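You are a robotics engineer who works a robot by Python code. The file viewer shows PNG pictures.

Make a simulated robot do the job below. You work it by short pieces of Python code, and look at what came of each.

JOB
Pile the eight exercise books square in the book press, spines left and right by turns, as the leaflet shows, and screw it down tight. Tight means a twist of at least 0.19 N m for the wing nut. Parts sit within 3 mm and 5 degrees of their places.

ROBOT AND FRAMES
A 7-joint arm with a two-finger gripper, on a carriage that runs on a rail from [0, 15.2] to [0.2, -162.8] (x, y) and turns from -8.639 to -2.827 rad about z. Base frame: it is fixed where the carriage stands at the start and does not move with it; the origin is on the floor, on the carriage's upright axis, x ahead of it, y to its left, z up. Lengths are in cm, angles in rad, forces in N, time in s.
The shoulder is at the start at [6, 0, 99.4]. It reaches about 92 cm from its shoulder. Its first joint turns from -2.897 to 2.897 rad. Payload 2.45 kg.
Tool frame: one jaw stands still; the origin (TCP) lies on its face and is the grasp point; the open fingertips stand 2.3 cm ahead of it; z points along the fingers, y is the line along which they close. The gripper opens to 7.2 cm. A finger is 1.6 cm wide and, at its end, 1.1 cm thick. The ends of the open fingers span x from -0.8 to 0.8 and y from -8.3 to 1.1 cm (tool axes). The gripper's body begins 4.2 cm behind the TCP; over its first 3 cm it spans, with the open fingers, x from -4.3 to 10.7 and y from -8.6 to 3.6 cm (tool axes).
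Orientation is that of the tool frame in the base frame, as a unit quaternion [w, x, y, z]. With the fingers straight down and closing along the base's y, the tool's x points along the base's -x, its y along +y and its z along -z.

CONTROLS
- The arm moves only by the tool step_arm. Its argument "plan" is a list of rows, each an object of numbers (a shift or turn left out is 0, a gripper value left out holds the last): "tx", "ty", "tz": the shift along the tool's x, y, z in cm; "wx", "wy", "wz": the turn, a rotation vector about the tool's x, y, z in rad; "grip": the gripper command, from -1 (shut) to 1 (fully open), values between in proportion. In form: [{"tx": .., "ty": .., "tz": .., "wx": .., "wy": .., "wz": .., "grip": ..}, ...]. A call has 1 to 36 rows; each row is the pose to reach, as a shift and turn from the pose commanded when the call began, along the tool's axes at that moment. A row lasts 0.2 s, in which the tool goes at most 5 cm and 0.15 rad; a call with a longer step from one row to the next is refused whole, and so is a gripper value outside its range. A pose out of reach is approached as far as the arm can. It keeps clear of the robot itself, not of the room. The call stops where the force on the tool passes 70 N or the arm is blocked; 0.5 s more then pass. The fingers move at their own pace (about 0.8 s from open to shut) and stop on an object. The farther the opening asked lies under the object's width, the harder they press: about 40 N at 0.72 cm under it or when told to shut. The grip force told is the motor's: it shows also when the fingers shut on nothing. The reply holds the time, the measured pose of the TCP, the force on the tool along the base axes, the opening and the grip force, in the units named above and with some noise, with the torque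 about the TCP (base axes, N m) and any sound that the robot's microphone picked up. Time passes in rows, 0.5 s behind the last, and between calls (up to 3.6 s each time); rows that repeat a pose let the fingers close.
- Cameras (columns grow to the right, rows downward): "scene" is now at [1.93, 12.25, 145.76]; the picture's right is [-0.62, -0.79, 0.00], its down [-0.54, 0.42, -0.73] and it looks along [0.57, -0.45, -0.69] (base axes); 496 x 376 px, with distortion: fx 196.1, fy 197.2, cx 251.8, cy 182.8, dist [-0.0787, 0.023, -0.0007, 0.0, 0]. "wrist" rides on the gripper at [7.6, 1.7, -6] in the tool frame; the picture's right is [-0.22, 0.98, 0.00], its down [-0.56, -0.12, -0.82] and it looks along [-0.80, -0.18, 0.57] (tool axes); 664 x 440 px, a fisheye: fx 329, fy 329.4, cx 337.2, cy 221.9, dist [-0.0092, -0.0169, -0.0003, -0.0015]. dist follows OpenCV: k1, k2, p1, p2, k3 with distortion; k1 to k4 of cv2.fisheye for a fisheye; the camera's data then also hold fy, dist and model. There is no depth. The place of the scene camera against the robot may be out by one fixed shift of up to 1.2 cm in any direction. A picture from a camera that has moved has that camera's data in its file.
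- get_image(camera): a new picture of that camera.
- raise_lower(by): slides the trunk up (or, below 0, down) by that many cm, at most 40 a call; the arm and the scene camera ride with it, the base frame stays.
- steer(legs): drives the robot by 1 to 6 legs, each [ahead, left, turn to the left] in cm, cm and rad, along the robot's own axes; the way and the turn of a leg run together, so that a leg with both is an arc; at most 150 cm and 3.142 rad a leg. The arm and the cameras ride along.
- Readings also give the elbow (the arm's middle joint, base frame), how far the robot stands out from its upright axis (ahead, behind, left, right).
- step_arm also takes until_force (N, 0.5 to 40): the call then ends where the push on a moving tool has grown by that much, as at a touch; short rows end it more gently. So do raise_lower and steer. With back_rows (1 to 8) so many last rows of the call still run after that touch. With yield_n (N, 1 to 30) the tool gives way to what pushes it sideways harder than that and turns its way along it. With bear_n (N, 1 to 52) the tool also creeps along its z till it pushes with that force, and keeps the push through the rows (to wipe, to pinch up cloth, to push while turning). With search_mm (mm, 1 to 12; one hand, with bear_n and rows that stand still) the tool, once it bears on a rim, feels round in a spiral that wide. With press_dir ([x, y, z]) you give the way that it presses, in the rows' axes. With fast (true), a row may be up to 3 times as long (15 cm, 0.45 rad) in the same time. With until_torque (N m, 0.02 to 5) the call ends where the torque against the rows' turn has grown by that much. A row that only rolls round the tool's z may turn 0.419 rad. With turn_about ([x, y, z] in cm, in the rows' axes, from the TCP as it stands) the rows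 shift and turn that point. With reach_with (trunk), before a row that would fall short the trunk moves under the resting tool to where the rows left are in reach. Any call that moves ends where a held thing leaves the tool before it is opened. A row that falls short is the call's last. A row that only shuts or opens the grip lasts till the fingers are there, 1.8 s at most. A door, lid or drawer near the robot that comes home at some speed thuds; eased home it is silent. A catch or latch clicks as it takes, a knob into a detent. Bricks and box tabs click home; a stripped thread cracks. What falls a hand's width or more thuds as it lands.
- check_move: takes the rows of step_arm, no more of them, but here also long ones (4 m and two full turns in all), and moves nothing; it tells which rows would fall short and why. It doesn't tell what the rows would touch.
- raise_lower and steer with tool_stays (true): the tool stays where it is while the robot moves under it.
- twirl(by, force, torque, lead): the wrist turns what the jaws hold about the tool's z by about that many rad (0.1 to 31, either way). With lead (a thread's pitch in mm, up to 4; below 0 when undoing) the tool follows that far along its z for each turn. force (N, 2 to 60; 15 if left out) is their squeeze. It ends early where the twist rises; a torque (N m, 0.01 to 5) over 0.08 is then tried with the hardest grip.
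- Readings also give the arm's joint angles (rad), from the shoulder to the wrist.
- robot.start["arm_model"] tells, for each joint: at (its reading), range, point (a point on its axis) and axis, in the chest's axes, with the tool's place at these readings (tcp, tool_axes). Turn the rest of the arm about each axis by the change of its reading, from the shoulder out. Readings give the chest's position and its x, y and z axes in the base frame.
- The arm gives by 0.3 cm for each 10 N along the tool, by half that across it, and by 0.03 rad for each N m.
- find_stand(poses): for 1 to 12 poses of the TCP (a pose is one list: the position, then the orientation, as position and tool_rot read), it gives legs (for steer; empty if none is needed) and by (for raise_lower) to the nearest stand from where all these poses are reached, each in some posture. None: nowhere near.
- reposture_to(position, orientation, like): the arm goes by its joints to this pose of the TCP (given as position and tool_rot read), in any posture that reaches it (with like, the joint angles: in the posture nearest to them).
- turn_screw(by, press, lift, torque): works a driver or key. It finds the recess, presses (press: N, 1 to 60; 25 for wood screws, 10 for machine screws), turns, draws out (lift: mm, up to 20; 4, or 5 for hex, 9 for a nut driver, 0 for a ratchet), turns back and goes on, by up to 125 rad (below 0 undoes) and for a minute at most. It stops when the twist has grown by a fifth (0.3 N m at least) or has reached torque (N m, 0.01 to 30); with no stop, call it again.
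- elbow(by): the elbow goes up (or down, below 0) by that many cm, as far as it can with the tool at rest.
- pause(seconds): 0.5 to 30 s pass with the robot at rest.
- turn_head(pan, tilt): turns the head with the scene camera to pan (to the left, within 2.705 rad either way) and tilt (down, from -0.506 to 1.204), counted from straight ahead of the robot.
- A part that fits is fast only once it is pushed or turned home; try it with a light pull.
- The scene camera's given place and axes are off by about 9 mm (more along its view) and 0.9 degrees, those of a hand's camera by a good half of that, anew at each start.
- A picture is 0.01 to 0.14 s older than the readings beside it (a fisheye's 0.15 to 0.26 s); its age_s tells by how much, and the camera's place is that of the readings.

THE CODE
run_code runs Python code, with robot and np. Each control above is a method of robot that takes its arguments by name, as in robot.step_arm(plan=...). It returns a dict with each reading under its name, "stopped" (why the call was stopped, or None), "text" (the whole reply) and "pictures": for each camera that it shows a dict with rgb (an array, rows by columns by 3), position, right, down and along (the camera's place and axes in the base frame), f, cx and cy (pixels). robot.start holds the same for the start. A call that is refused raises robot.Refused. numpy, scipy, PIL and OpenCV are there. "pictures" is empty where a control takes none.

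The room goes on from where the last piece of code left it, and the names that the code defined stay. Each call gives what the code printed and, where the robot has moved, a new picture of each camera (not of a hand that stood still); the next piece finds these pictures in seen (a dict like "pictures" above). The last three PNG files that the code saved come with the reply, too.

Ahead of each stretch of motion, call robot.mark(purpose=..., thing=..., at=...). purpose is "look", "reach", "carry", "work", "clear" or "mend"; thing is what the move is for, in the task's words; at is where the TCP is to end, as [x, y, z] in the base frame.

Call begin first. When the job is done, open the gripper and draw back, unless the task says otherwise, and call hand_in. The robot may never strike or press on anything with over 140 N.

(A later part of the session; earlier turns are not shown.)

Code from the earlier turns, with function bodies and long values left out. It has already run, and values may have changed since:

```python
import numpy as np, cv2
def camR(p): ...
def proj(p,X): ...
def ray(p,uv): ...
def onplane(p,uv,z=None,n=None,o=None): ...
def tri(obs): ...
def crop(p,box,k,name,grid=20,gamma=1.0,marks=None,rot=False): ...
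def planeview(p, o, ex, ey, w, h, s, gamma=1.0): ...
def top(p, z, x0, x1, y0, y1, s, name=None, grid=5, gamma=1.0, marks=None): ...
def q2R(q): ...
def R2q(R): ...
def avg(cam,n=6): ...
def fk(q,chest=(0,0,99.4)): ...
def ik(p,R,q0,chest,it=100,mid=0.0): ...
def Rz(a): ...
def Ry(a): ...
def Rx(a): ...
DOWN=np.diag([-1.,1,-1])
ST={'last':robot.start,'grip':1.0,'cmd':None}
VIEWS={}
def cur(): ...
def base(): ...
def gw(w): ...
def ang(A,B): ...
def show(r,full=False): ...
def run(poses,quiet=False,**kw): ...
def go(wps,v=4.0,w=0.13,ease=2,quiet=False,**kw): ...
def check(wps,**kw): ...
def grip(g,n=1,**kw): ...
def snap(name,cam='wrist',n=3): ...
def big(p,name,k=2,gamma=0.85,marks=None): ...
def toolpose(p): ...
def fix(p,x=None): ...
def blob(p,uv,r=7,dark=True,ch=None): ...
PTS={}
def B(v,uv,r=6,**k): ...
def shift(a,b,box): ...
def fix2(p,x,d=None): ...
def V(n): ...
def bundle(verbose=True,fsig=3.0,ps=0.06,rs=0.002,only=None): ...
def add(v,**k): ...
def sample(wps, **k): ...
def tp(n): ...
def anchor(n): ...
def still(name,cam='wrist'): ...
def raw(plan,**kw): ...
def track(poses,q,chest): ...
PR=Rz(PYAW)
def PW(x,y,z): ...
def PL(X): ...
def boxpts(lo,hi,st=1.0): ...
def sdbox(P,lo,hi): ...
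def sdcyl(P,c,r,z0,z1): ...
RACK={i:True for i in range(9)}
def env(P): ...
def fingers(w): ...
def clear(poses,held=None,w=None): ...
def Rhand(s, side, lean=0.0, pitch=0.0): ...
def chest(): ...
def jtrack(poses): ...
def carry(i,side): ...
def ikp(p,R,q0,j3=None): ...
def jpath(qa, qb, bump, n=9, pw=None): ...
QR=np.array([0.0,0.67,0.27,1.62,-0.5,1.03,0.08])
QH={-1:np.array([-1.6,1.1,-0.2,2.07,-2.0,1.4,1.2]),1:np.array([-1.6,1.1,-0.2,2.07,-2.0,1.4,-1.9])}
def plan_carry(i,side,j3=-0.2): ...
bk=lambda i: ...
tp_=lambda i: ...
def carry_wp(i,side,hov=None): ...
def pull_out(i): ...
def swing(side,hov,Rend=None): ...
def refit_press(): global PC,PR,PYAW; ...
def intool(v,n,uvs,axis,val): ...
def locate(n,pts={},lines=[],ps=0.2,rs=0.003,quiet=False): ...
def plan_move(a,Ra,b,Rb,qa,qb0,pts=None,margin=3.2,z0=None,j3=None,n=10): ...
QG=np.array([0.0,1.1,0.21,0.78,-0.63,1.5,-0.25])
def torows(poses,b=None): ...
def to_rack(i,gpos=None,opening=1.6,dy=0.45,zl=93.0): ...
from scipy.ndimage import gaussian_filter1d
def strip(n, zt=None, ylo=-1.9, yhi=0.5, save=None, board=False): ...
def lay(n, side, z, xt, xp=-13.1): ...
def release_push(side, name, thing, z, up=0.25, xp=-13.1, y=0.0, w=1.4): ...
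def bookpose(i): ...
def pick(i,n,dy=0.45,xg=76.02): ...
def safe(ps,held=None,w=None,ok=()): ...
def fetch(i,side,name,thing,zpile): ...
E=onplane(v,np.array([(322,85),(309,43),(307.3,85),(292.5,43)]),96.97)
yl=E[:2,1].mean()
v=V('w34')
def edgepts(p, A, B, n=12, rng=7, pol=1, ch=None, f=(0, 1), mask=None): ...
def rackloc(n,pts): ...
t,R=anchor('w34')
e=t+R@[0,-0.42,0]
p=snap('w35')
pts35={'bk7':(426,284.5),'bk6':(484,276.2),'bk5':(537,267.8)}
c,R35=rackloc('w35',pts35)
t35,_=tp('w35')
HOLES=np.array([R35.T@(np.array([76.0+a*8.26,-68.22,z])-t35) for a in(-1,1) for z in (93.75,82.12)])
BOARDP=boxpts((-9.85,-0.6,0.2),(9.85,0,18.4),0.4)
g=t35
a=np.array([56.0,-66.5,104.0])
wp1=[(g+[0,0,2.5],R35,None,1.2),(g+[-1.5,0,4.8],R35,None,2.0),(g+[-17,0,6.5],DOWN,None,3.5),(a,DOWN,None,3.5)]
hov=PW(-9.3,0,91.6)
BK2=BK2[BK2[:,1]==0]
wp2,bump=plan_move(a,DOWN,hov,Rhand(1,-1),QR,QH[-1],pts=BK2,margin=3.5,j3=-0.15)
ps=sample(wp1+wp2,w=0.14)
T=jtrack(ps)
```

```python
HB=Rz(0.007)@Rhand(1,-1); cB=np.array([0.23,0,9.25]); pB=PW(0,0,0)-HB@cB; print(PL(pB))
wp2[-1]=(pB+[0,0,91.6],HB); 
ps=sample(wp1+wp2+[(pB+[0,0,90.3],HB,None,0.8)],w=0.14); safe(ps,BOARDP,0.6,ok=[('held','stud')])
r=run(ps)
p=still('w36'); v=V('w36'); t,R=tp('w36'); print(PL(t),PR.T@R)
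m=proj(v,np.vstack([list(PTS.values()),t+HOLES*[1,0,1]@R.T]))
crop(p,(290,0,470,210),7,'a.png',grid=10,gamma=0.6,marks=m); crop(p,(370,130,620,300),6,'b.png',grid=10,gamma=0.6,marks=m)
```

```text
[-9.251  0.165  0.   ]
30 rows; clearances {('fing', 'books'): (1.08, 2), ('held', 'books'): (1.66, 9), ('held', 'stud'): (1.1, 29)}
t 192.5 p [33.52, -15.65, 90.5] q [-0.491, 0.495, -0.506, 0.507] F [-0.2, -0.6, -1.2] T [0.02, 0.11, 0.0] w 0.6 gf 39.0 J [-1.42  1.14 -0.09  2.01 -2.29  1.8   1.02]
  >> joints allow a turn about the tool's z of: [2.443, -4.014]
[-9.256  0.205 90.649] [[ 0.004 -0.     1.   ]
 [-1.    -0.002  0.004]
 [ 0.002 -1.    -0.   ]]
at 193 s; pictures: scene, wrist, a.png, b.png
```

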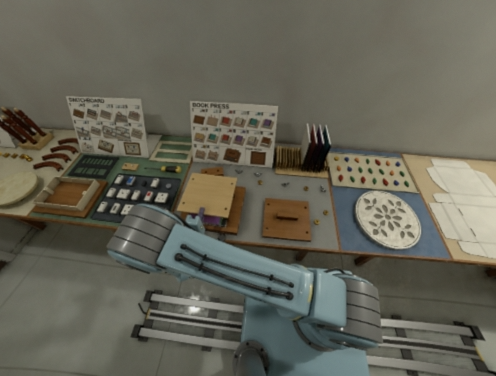

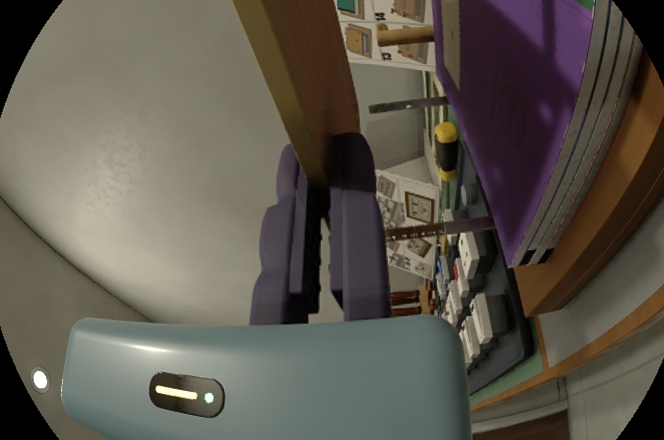

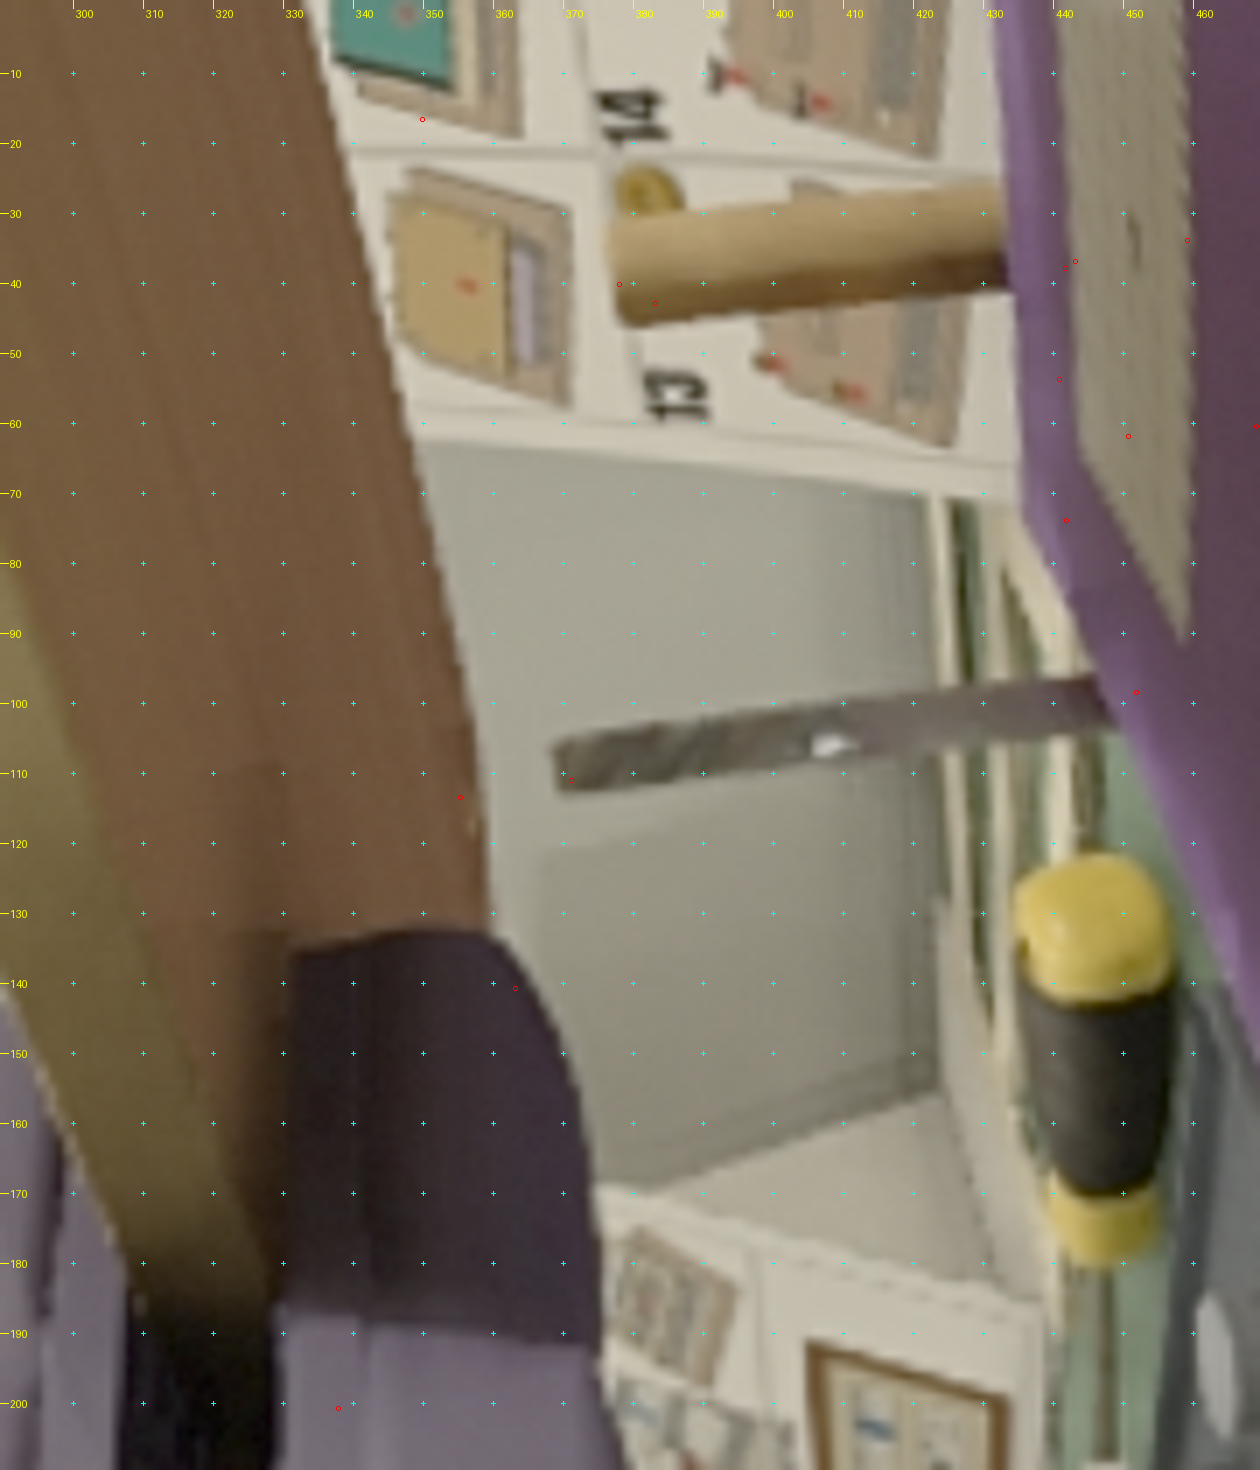

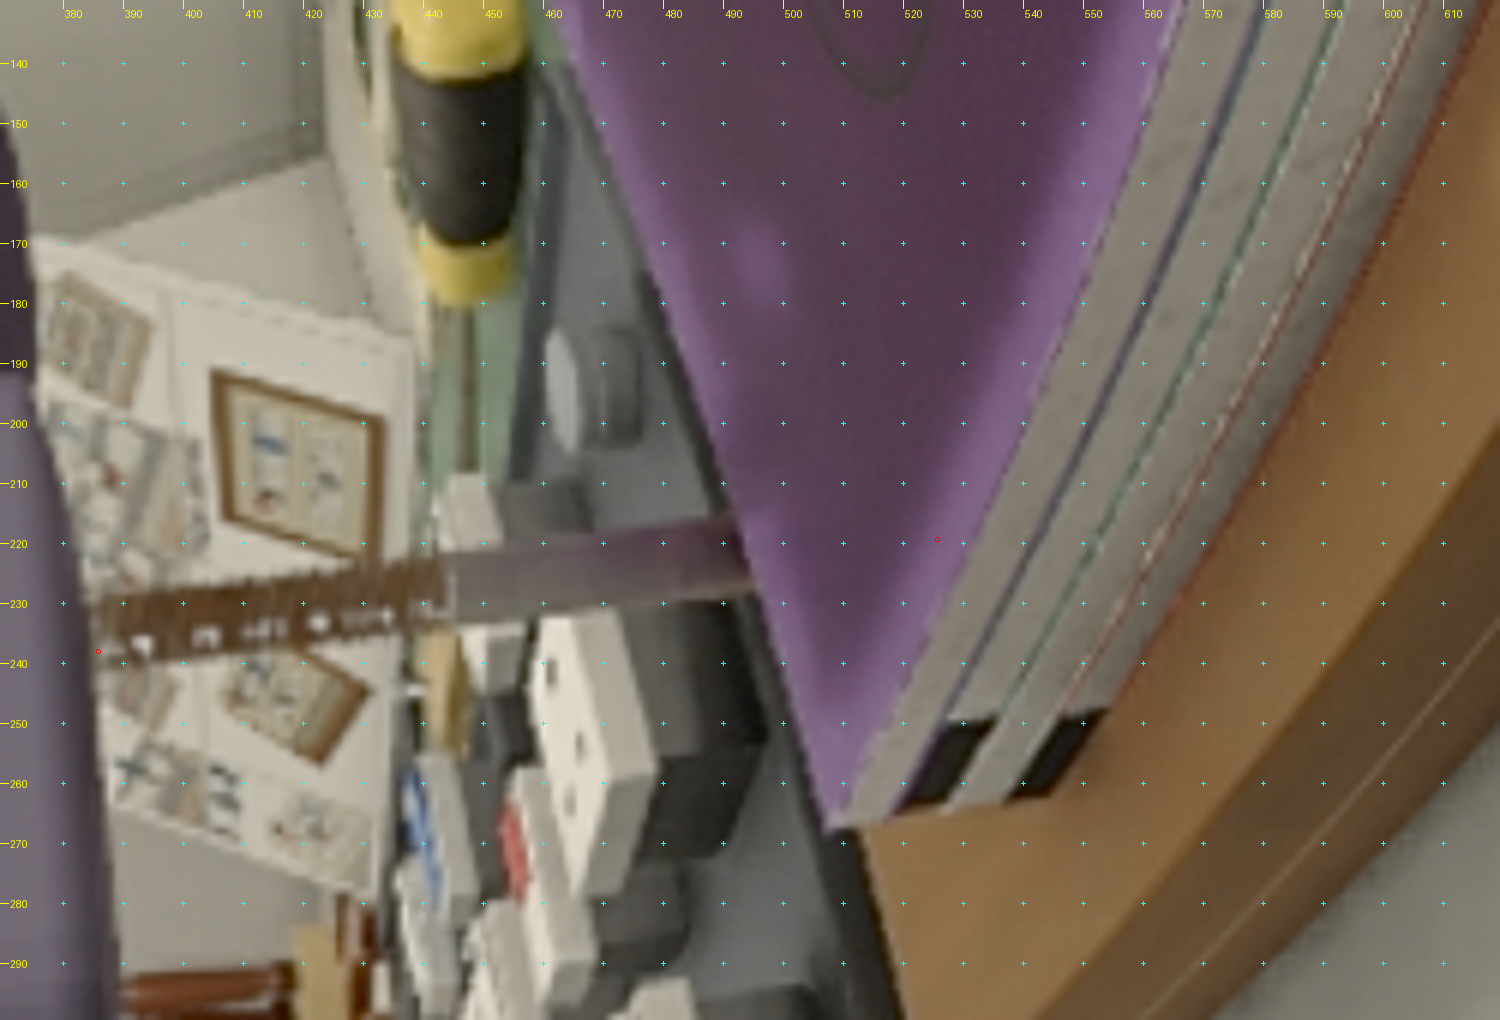

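```python
crop(p,(335,90,385,130),22,'a.png',grid=5,gamma=0.7); crop(p,(490,280,600,340),10,'b.png',grid=10,gamma=0.6,marks=m)
SL=lambda a,b:(PW(a*5.8,b*8.26,81),PW(a*5.8,b*8.26,89.36))
locate('w36',{'top_BL':(368.5,109.3),'pLt':(376.5,38.3)},[SL(-1,1)+([(390,233.8),(440,227.7),(490,221)],),SL(1,1)+([(400,104.8),(440,100.6)],),(PW(-10.45,-12,81.02),PW(-10.45,12,81.02),[(543,299),(580,250),(619,200)])])
t,R=tp('w36'); print(PL(t+HOLES*[1,0,1]@R.T))
```

```text
w36 shift [-0.1   0.26 -0.03] [-0.9  2.7 -2.3] res [[1.0, -0.7, -0.2, -0.5], [0.6, 0.4, 0.5], [0.0, -0.2], [-1.2, 2.0, -1.3]] tool in press [-9.343  0.452 90.598]
[[-5.954 -7.995 90.613]
 [ 5.676 -8.057 90.58 ]
 [-5.866  8.525 90.564]
 [ 5.764  8.463 90.531]]
at 193 s; pictures: a.png, b.png
```

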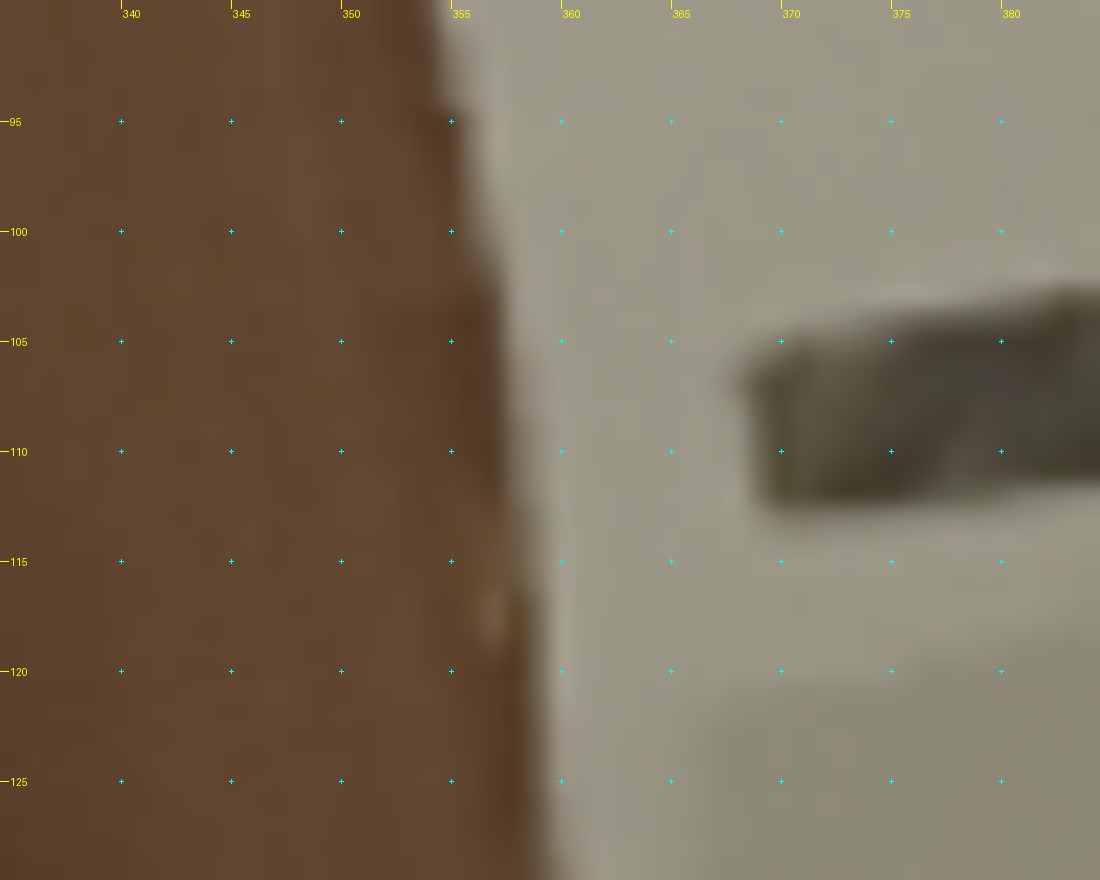

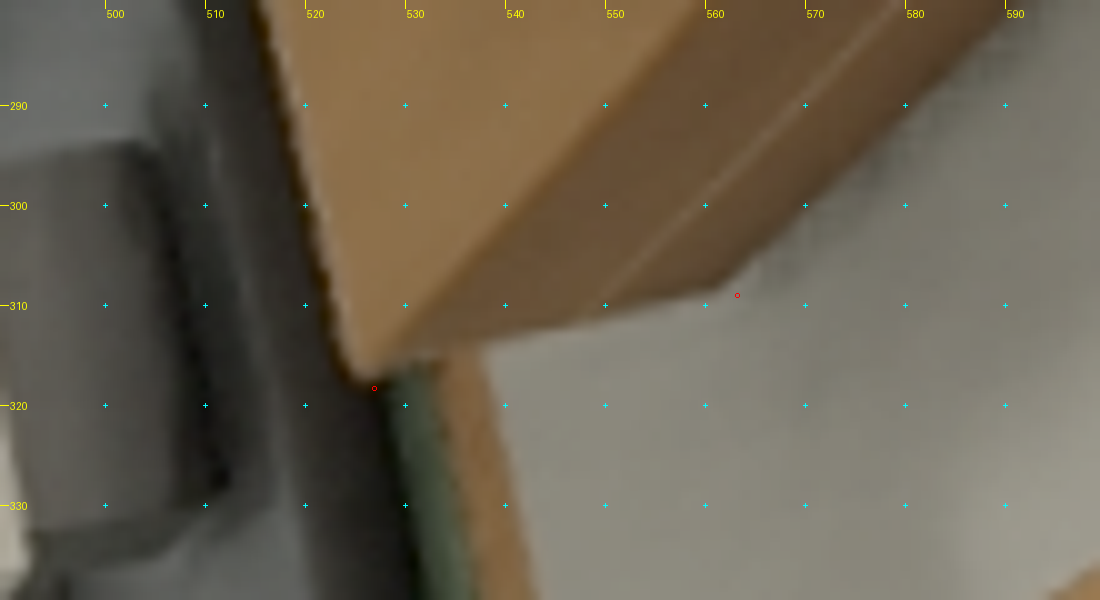

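```python
v=V('w36'); A,B_=PW(-10.45,-4,81.02),PW(-10.45,11,81.02); e=edgepts(v,A,B_,10,5,pol=0,ch=0); print(len(e))
locate('w36',{'top_BL':(368.5,109.3),'pLt':(376.5,38.3),'base_FL':(525.7,317.3),'base_FLb':(561.3,308.3)},[SL(-1,1)+([(390,233.8),(440,227.7),(490,221)],),SL(1,1)+([(400,104.8),(440,100.6)],),(A,B_,e)],ps=0.15)
t,R=anchor('w36'); Hs=PL(t+HOLES*[1,0,1]@R.T); print(Hs, PL(t))
```

```text
9
w36 shift [-0.03  0.28 -0.05] [-5.5 -0.2 -1.1] res [[0.6, -0.8, -0.2, -0.8, 0.1, 0.1, 1.2, -0.2], [0.9, 1.0, 1.3], [0.0, -0.0], [-0.1, -0.1, -0.1, -0.1, -0.1, -0.2, -0.4, -0.3, -0.4]] tool in press [-9.292  0.492 90.559]
[[-5.893 -7.951 90.623]
 [ 5.737 -7.999 90.626]
 [-5.825  8.568 90.499]
 [ 5.805  8.52  90.502]] [-9.292  0.492 90.559]
at 193 s; pictures: none, as the robot has not moved
```

```python
t,R=toolpose(VIEWS['w36']); ST['cmd']=(t,R); L=PL(t)
r=go([(PW(L[0]+0.12,L[1]-0.18,89.75),R@Ry(-0.003),None,0.5)],ease=1)
p=still('w37'); v=V('w37'); t,R=tp('w37'); print(PL(t),PR.T@R)
m=proj(v,np.vstack([t+HOLES*[1,0,1]@R.T,[PW(a*5.8,8.26,z) for a in(-1,1) for z in(89.36,88,86,84)]]))
crop(p,(335,20,455,130),10,'a.png',grid=10,gamma=0.7,marks=m); crop(p,(370,200,560,330),7,'b.png',grid=10,gamma=0.6,marks=m); print(m)
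```

```text
t 194.1 p [33.59, -15.81, 89.56] q [-0.492, 0.494, -0.507, 0.507] F [-0.4, -0.9, -1.1] T [0.0, 0.15, 0.02] w 0.6 gf 39.2 J [-1.42  1.17 -0.09  2.   -2.29  1.8   1.03]
  >> joints allow a turn about the tool's z of: [2.443, -4.189]
[-9.172  0.161 89.554] [[ 0.002 -0.001  1.   ]
 [-1.    -0.003  0.002]
 [ 0.003 -1.    -0.001]]
[[261.1   -94.983]
 [301.355 -93.947]
 [364.069 241.023]
 [355.32  113.488]
 [367.111 242.384]
 [391.193 239.541]
 [426.536 235.204]
 [461.031 230.776]
 [357.447 114.882]
 [374.494 112.36 ]
 [399.588 109.006]
 [424.439 106.109]]
at 195 s; pictures: scene, wrist, a.png, b.png
```

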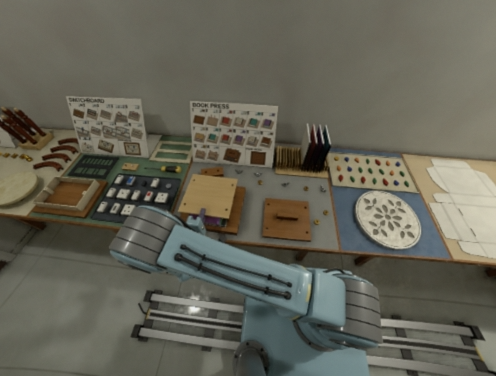

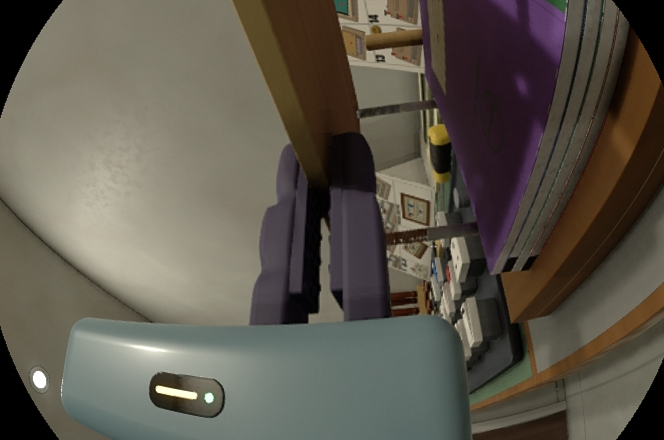

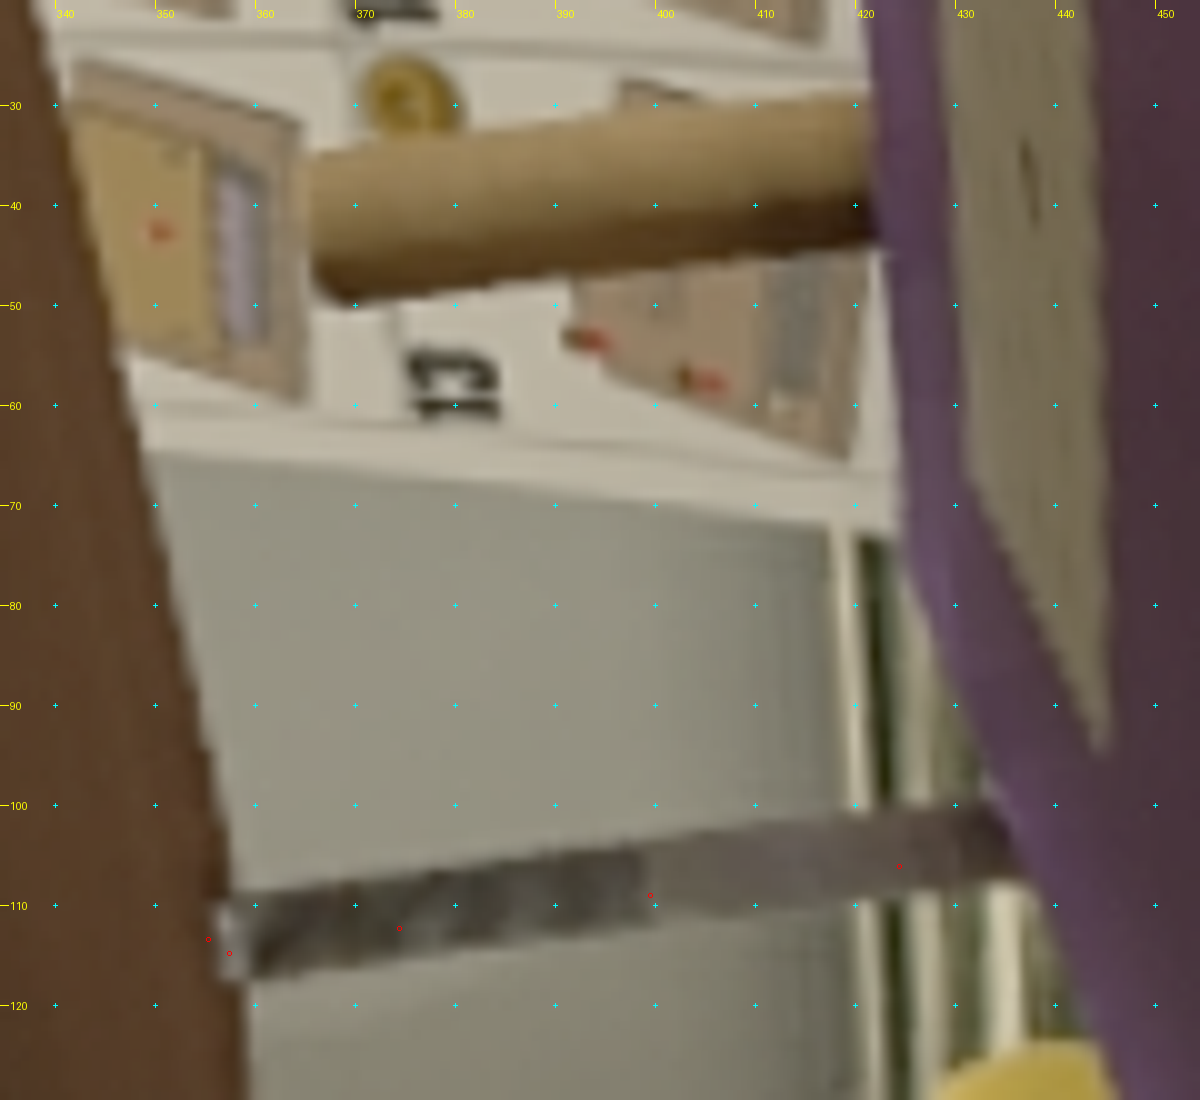

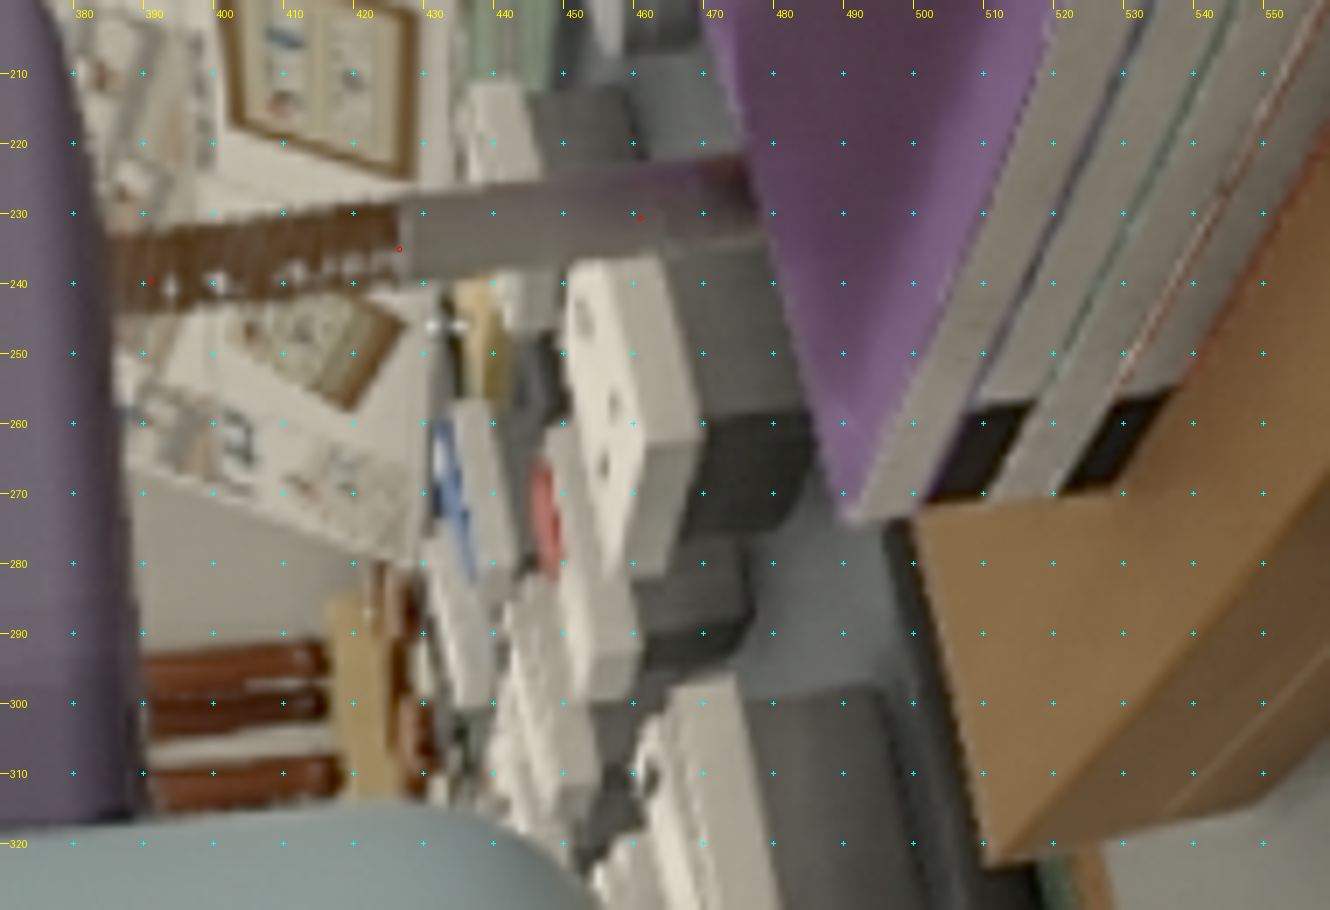

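```python
b,Rb=base()
r=go([(b+[0,0,-1.0],Rb,None,0.2),(np.r_[b[:2],85.0],Rb,None,0.45)],ease=1,until_force=5)
p=still('w38'); print(PL(toolpose(p)[0])); show(ST['last'])
s=snap('s38','scene'); crop(s,(160,160,270,250),8,'b.png',grid=20,gamma=0.8)
crop(p,(230,0,530,330),4,'a.png',grid=10,gamma=0.5)
```

```text
t 197.9 p [33.58, -15.88, 84.72] q [-0.491, 0.495, -0.506, 0.507] F [0.5, 0.1, -1.3] T [0.05, 0.14, -0.01] w 0.6 gf 39.4 J [-1.42  1.29 -0.08  1.91 -2.29  1.81  1.07]
  >> joints allow a turn about the tool's z of: [2.269, -4.189]
[-9.093  0.105 84.747]
t 198.4 p [33.58, -15.87, 84.74] q [-0.491, 0.495, -0.506, 0.507] F [-1.0, 0.1, -0.7] T [0.0, 0.12, 0.02] w 0.6 gf 38.9 J [-1.42  1.29 -0.08  1.91 -2.29  1.81  1.07]
  >> mean force: [0.17, 0.37, -0.95]
at 198 s; pictures: scene, wrist, b.png, a.png
```

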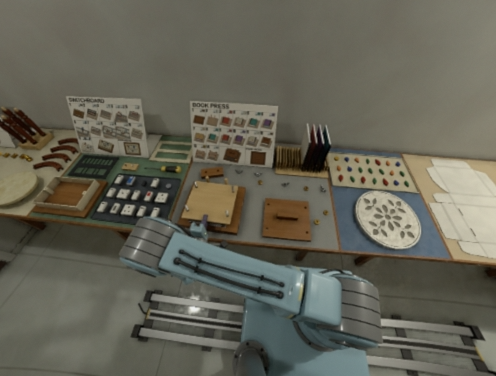

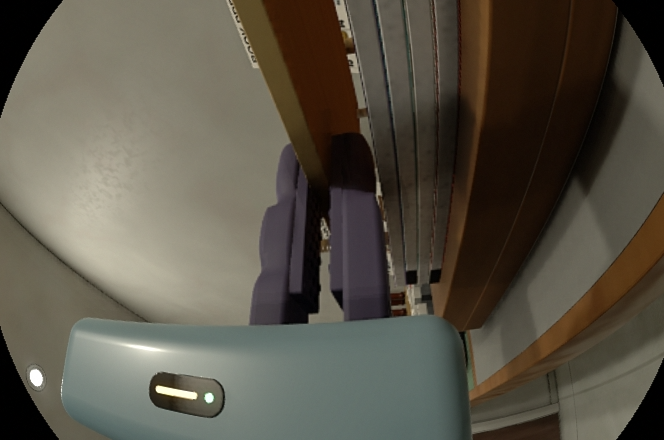

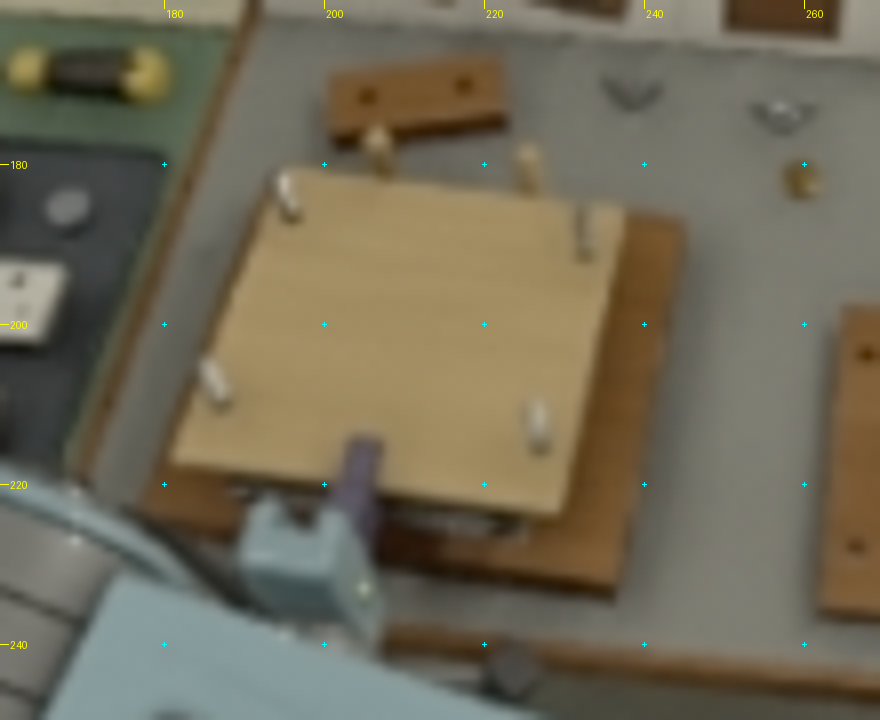

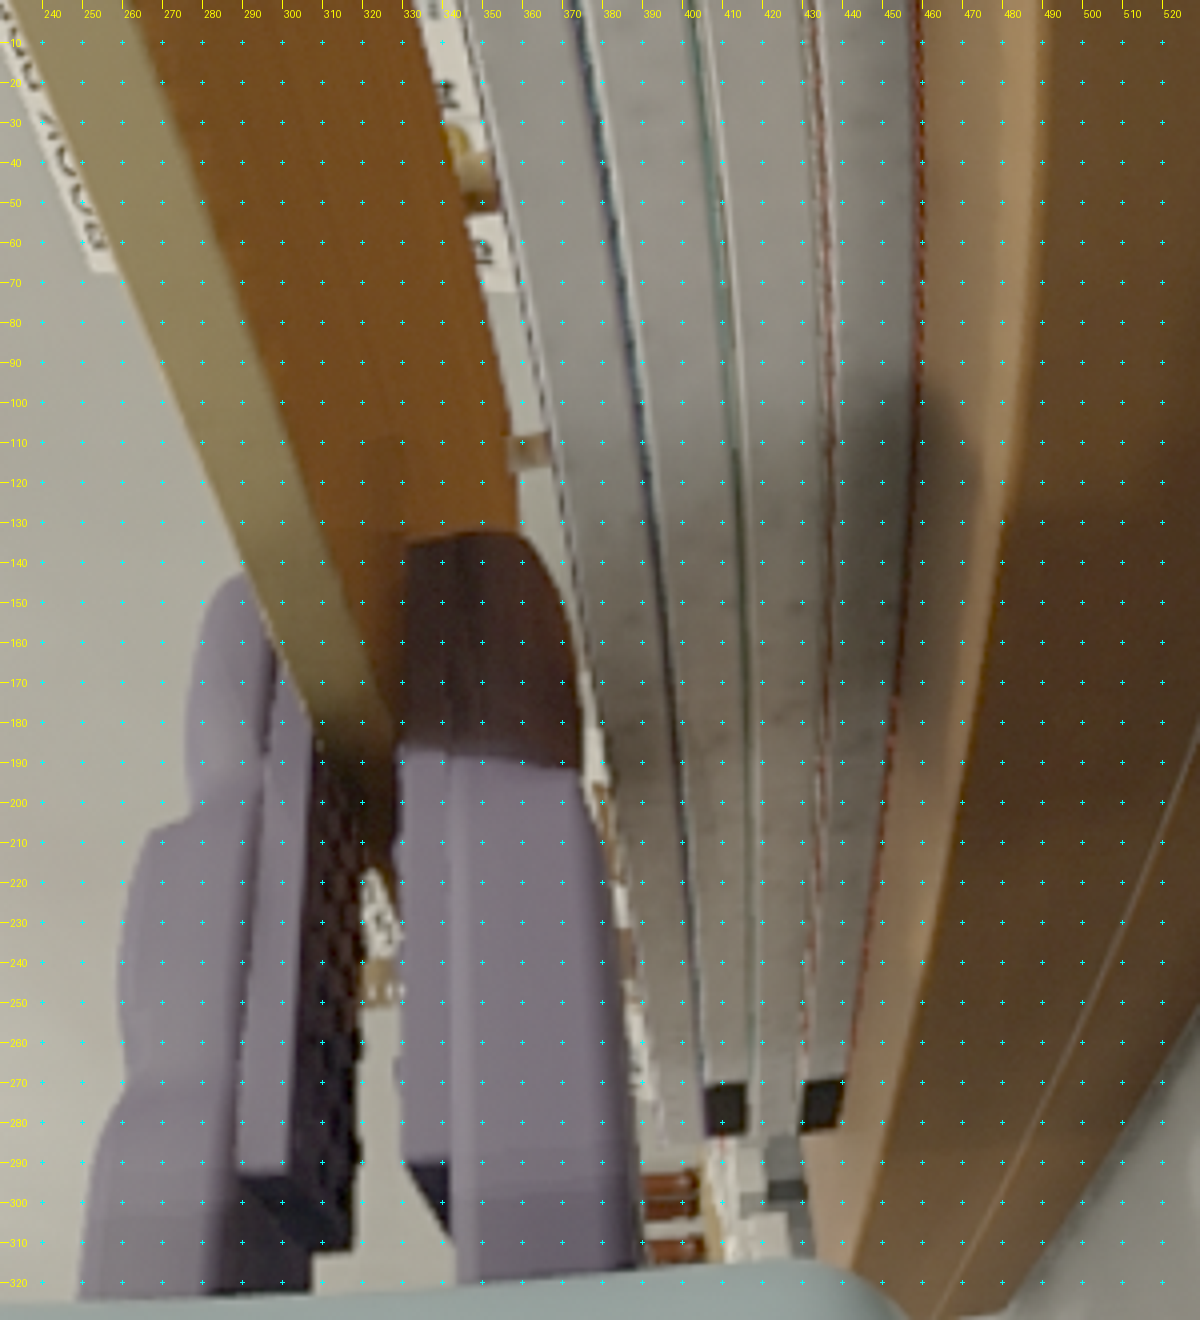

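```python
robot.mark(purpose='clear',thing='middle board',at=PW(-12.6,0.1,85).tolist())
b,Rb=base()
r=run([(b,Rb,gw(1.6))])
r=go([(b+PR@[-0.5,0,0.15],Rb,None,0.3),(b+PR@[-3.4,0,0.2],Rb,None,0.6)],ease=1)
p=still('w39'); print(PL(toolpose(p)[0])); show(ST['last'])
s=snap('s39','scene'); crop(s,(160,160,270,250),8,'b.png',grid=20,gamma=0.8)
crop(p,(230,0,530,330),4,'a.png',grid=10,gamma=0.5)
```

```text
t 199.0 p [33.58, -15.88, 84.74] q [0.493, -0.496, 0.505, -0.505] F [0.5, -0.2, -0.3] T [0.02, 0.03, -0.01] w 1.59 gf 0.0 J [-1.42  1.29 -0.09  1.92 -2.3   1.81  1.08]
  >> mean force: [-0.03, 0.19, -1.22]
  >> joints allow a turn about the tool's z of: [2.269, -4.189]
t 201.0 p [30.18, -15.73, 85.01] q [-0.494, 0.496, -0.505, 0.506] F [0.6, 0.2, 0.2] T [0.03, -0.01, 0.03] w 1.59 gf 0.1 J [-1.46  1.28 -0.04  1.94 -2.26  1.86  1.05]
  >> joints allow a turn about the tool's z of: [2.269, -4.014]
[-12.625   0.174  85.031]
t 201.5 p [30.2, -15.73, 85.0] q [-0.494, 0.496, -0.505, 0.506] F [-0.9, -0.4, -0.1] T [0.01, 0.01, 0.01] w 1.59 gf 0.0 J [-1.46  1.28 -0.04  1.94 -2.26  1.86  1.05]
  >> mean force: [0.15, -0.31, -0.19]
at 202 s; pictures: scene, wrist, b.png, a.png
```

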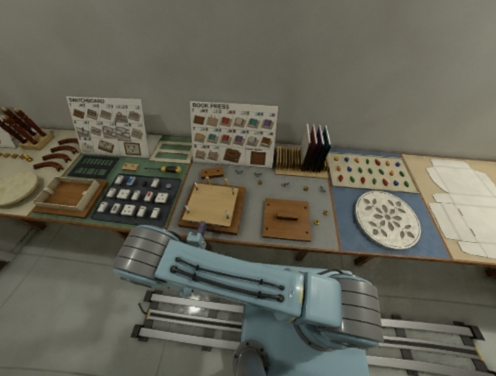

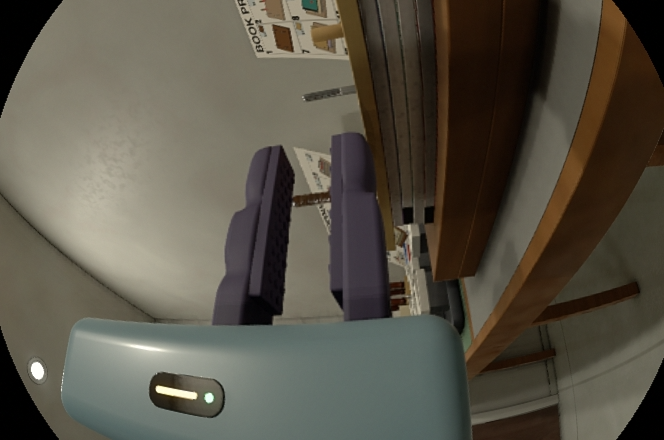

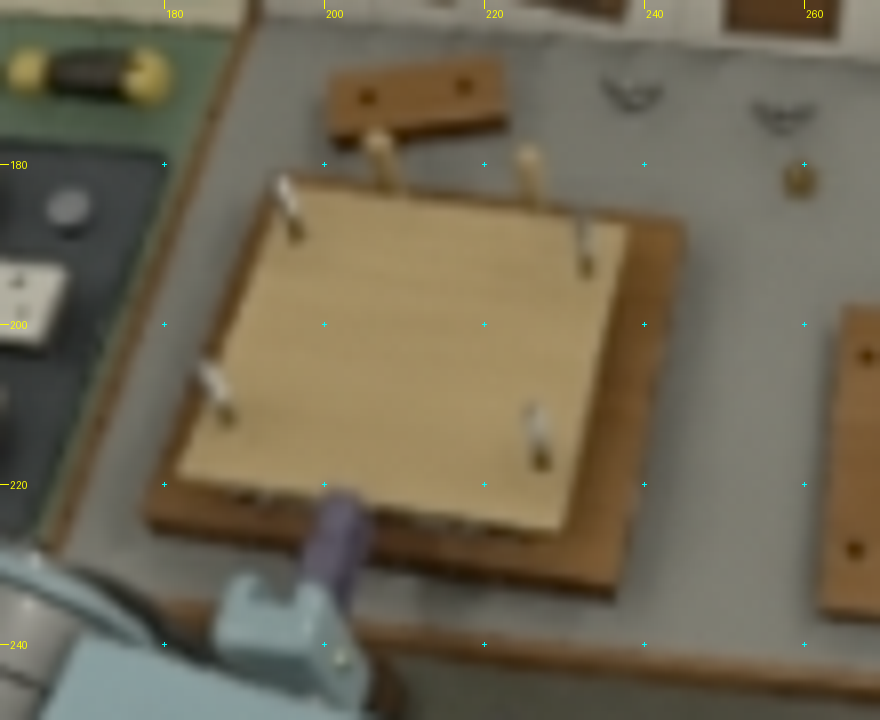

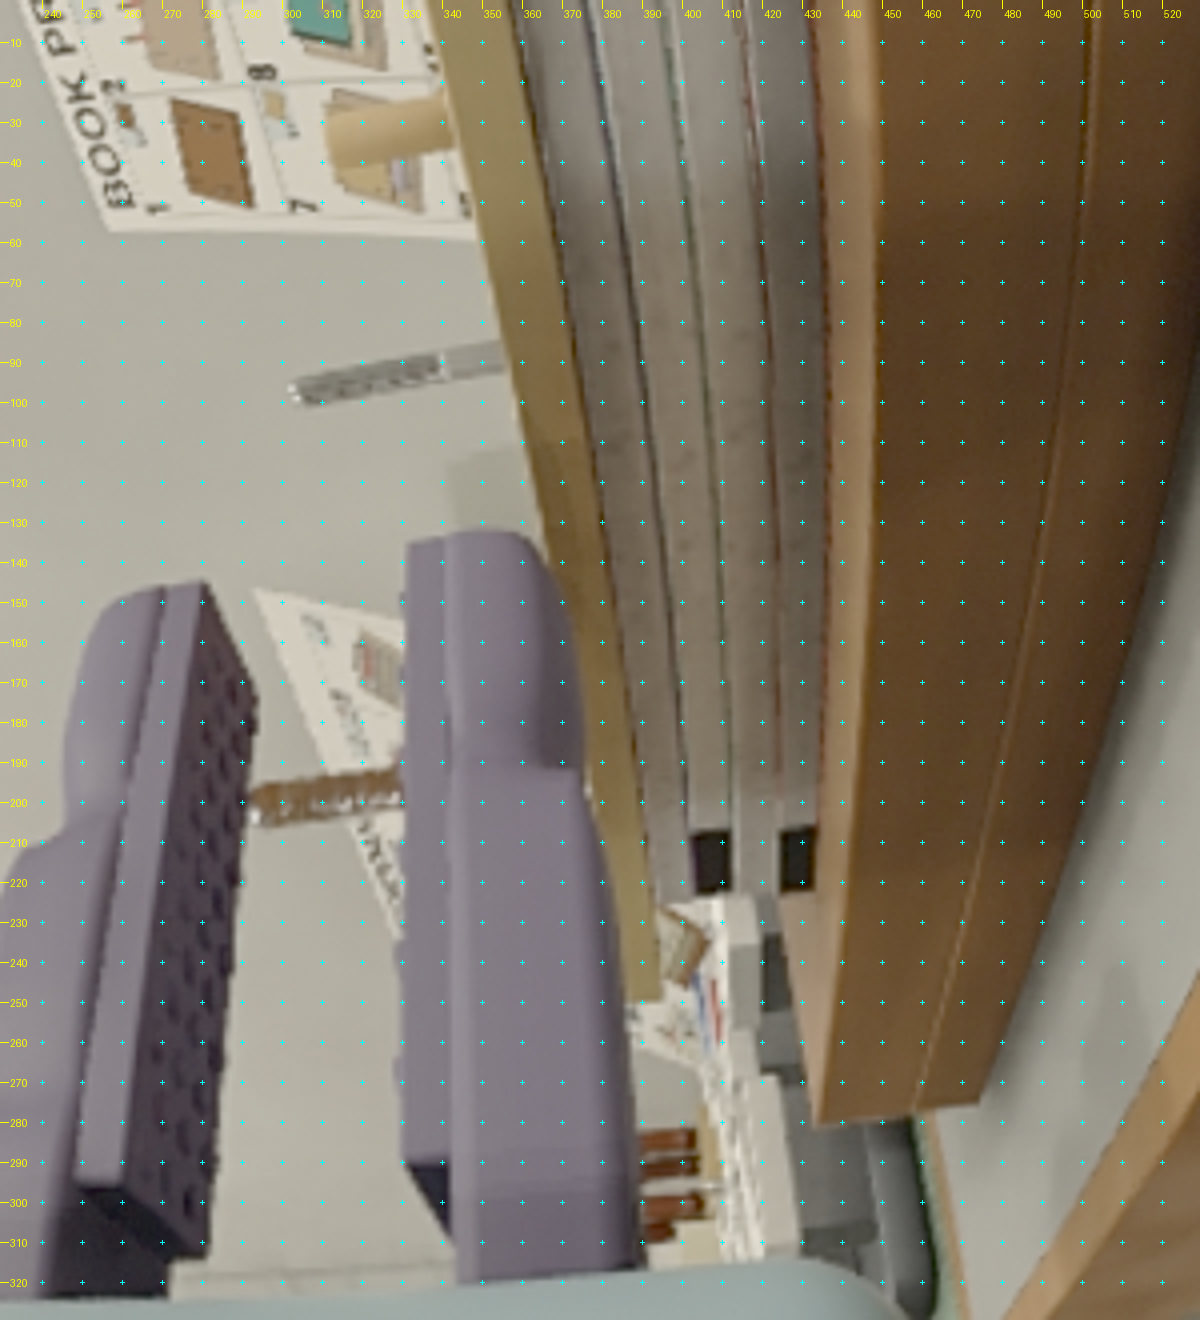

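```python
def to_rack(i,gpos=None,opening=1.6,dy=0.45,zl=93.0):
    b,Rb=base(); L=PL(b); x0=min(L[0],max(L[0]-1.5,-13.0)); a0=PW(x0,L[1],L[2]+1.5); a=PW(x0+0.5,L[1],zl); g=bookpose(i) if gpos is None else gpos
    e=g+[-1.0,dy,5.2]
    wp,bump=plan_move(a,Rb,e,DOWN,ST['last']['joint angles'],QG)
    wp=[(a0,Rb,None,1.5)]+wp; wp[2]=wp[2]+(gw(opening),)
    return wp,None
xt,z=fetch(7,1,'w40','second teal exercise book',83.88)
r=lay('w40h',1,z,xt); zz=r['position'][2]; assert abs(zz-z)<0.3
p=release_push(1,'w41','second teal exercise book',zz,up=0.25)
crop(p,(130,0,430,330),4,'a.png',grid=10,gamma=0.5)
```

```text
23 rows; clearances {}
t 206.7 p [74.78, -65.11, 102.21] q [0.001, 0.0, 1.0, 0.003] F [0.0, 0.3, -0.1] T [0.0, 0.02, 0.03] w 1.59 gf 0.0 J [ 0.29  1.08  0.43  0.82 -0.84  1.55 -0.42]
  >> joints allow a turn about the tool's z of: [4.712, -2.618]
left face at -65.09855289086988 model -65.235
t 208.6 p [75.86, -64.41, 97.34] q [0.0, 0.001, 1.0, 0.003] F [0.7, -0.4, -1.6] T [0.03, -0.01, -0.03] w 1.59 gf 0.1 J [ 0.26  1.17  0.42  0.78 -0.83  1.49 -0.39]
  >> joints allow a turn about the tool's z of: [4.014, -2.618]
w40b zt 0.34 left/right [[-0.61, -1.09], [-0.59, -1.11]] tape x 6.03
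t 210.4 p [75.84, -65.08, 97.08] q [0.0, 0.001, 1.0, -0.002] F [-0.7, -0.4, 0.0] T [-0.04, -0.03, 0.01] w 0.56 gf 39.1 J [ 0.26  1.17  0.41  0.77 -0.83  1.49 -0.39]
  >> mean force: [-0.14, -0.25, -0.2]
  >> joints allow a turn about the tool's z of: [4.014, -2.618]
w40c zt 0.17 left/right [[0.03, -0.47], [0.05, -0.47]] tape x 5.99
t 212.9 p [58.49, -65.23, 103.55] q [0.001, 0.001, 1.0, -0.001] F [-0.6, 0.0, -0.5] T [0.01, -0.01, 0.02] w 0.56 gf 38.4 J [ 0.51  0.66  0.51  1.69 -0.68  1.04 -0.11]
  >> joints allow a turn about the tool's z of: [5.411, -3.142]
32 rows; clearances {}
t 219.7 p [29.83, -15.66, 91.68] q [0.51, 0.508, 0.492, 0.49] F [-0.5, -1.0, -0.6] T [0.01, 0.11, -0.01] w 0.56 gf 39.3 J [-1.44  1.11 -0.01  2.04 -2.28  1.9  -2.18]
  >> joints allow a turn about the tool's z of: [5.585, -1.047]
w40h zt 0.30 left/right [[0.01, -0.47], [-0.55, -1.03]] tape x 5.95
tape 5.99 5.95 hover [-12.888   0.295  91.755] [1.    0.001 0.   ]
laid at [-13.004  -0.015  84.42 ] F [-0.7, 0.3, 0.7] stopped in row 20: the force on the tool changed by as much as was asked; the commanded pose now lies on the row's line, as far along as the tool got
t 227.3 p [26.81, -15.89, 85.91] q [0.51, 0.509, 0.491, 0.489] F [0.6, 0.4, -0.5] T [0.02, 0.0, 0.01] w 1.39 gf 0.0 J [-1.48  1.25  0.03  1.96 -2.25  1.96 -2.14]
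  >> joints allow a turn about the tool's z of: [5.585, -1.047]
pushed to [-11.43   -0.099  86.06 ] F [-1.4, -0.3, 0.0] stopped in row 14: the force on the tool changed by as much as was asked; the commanded pose now lies on the row's line, as far along as the tool got
[-11.382  -0.104  85.934]
at 231 s; pictures: scene, wrist, c.png, b.png, a.png
```

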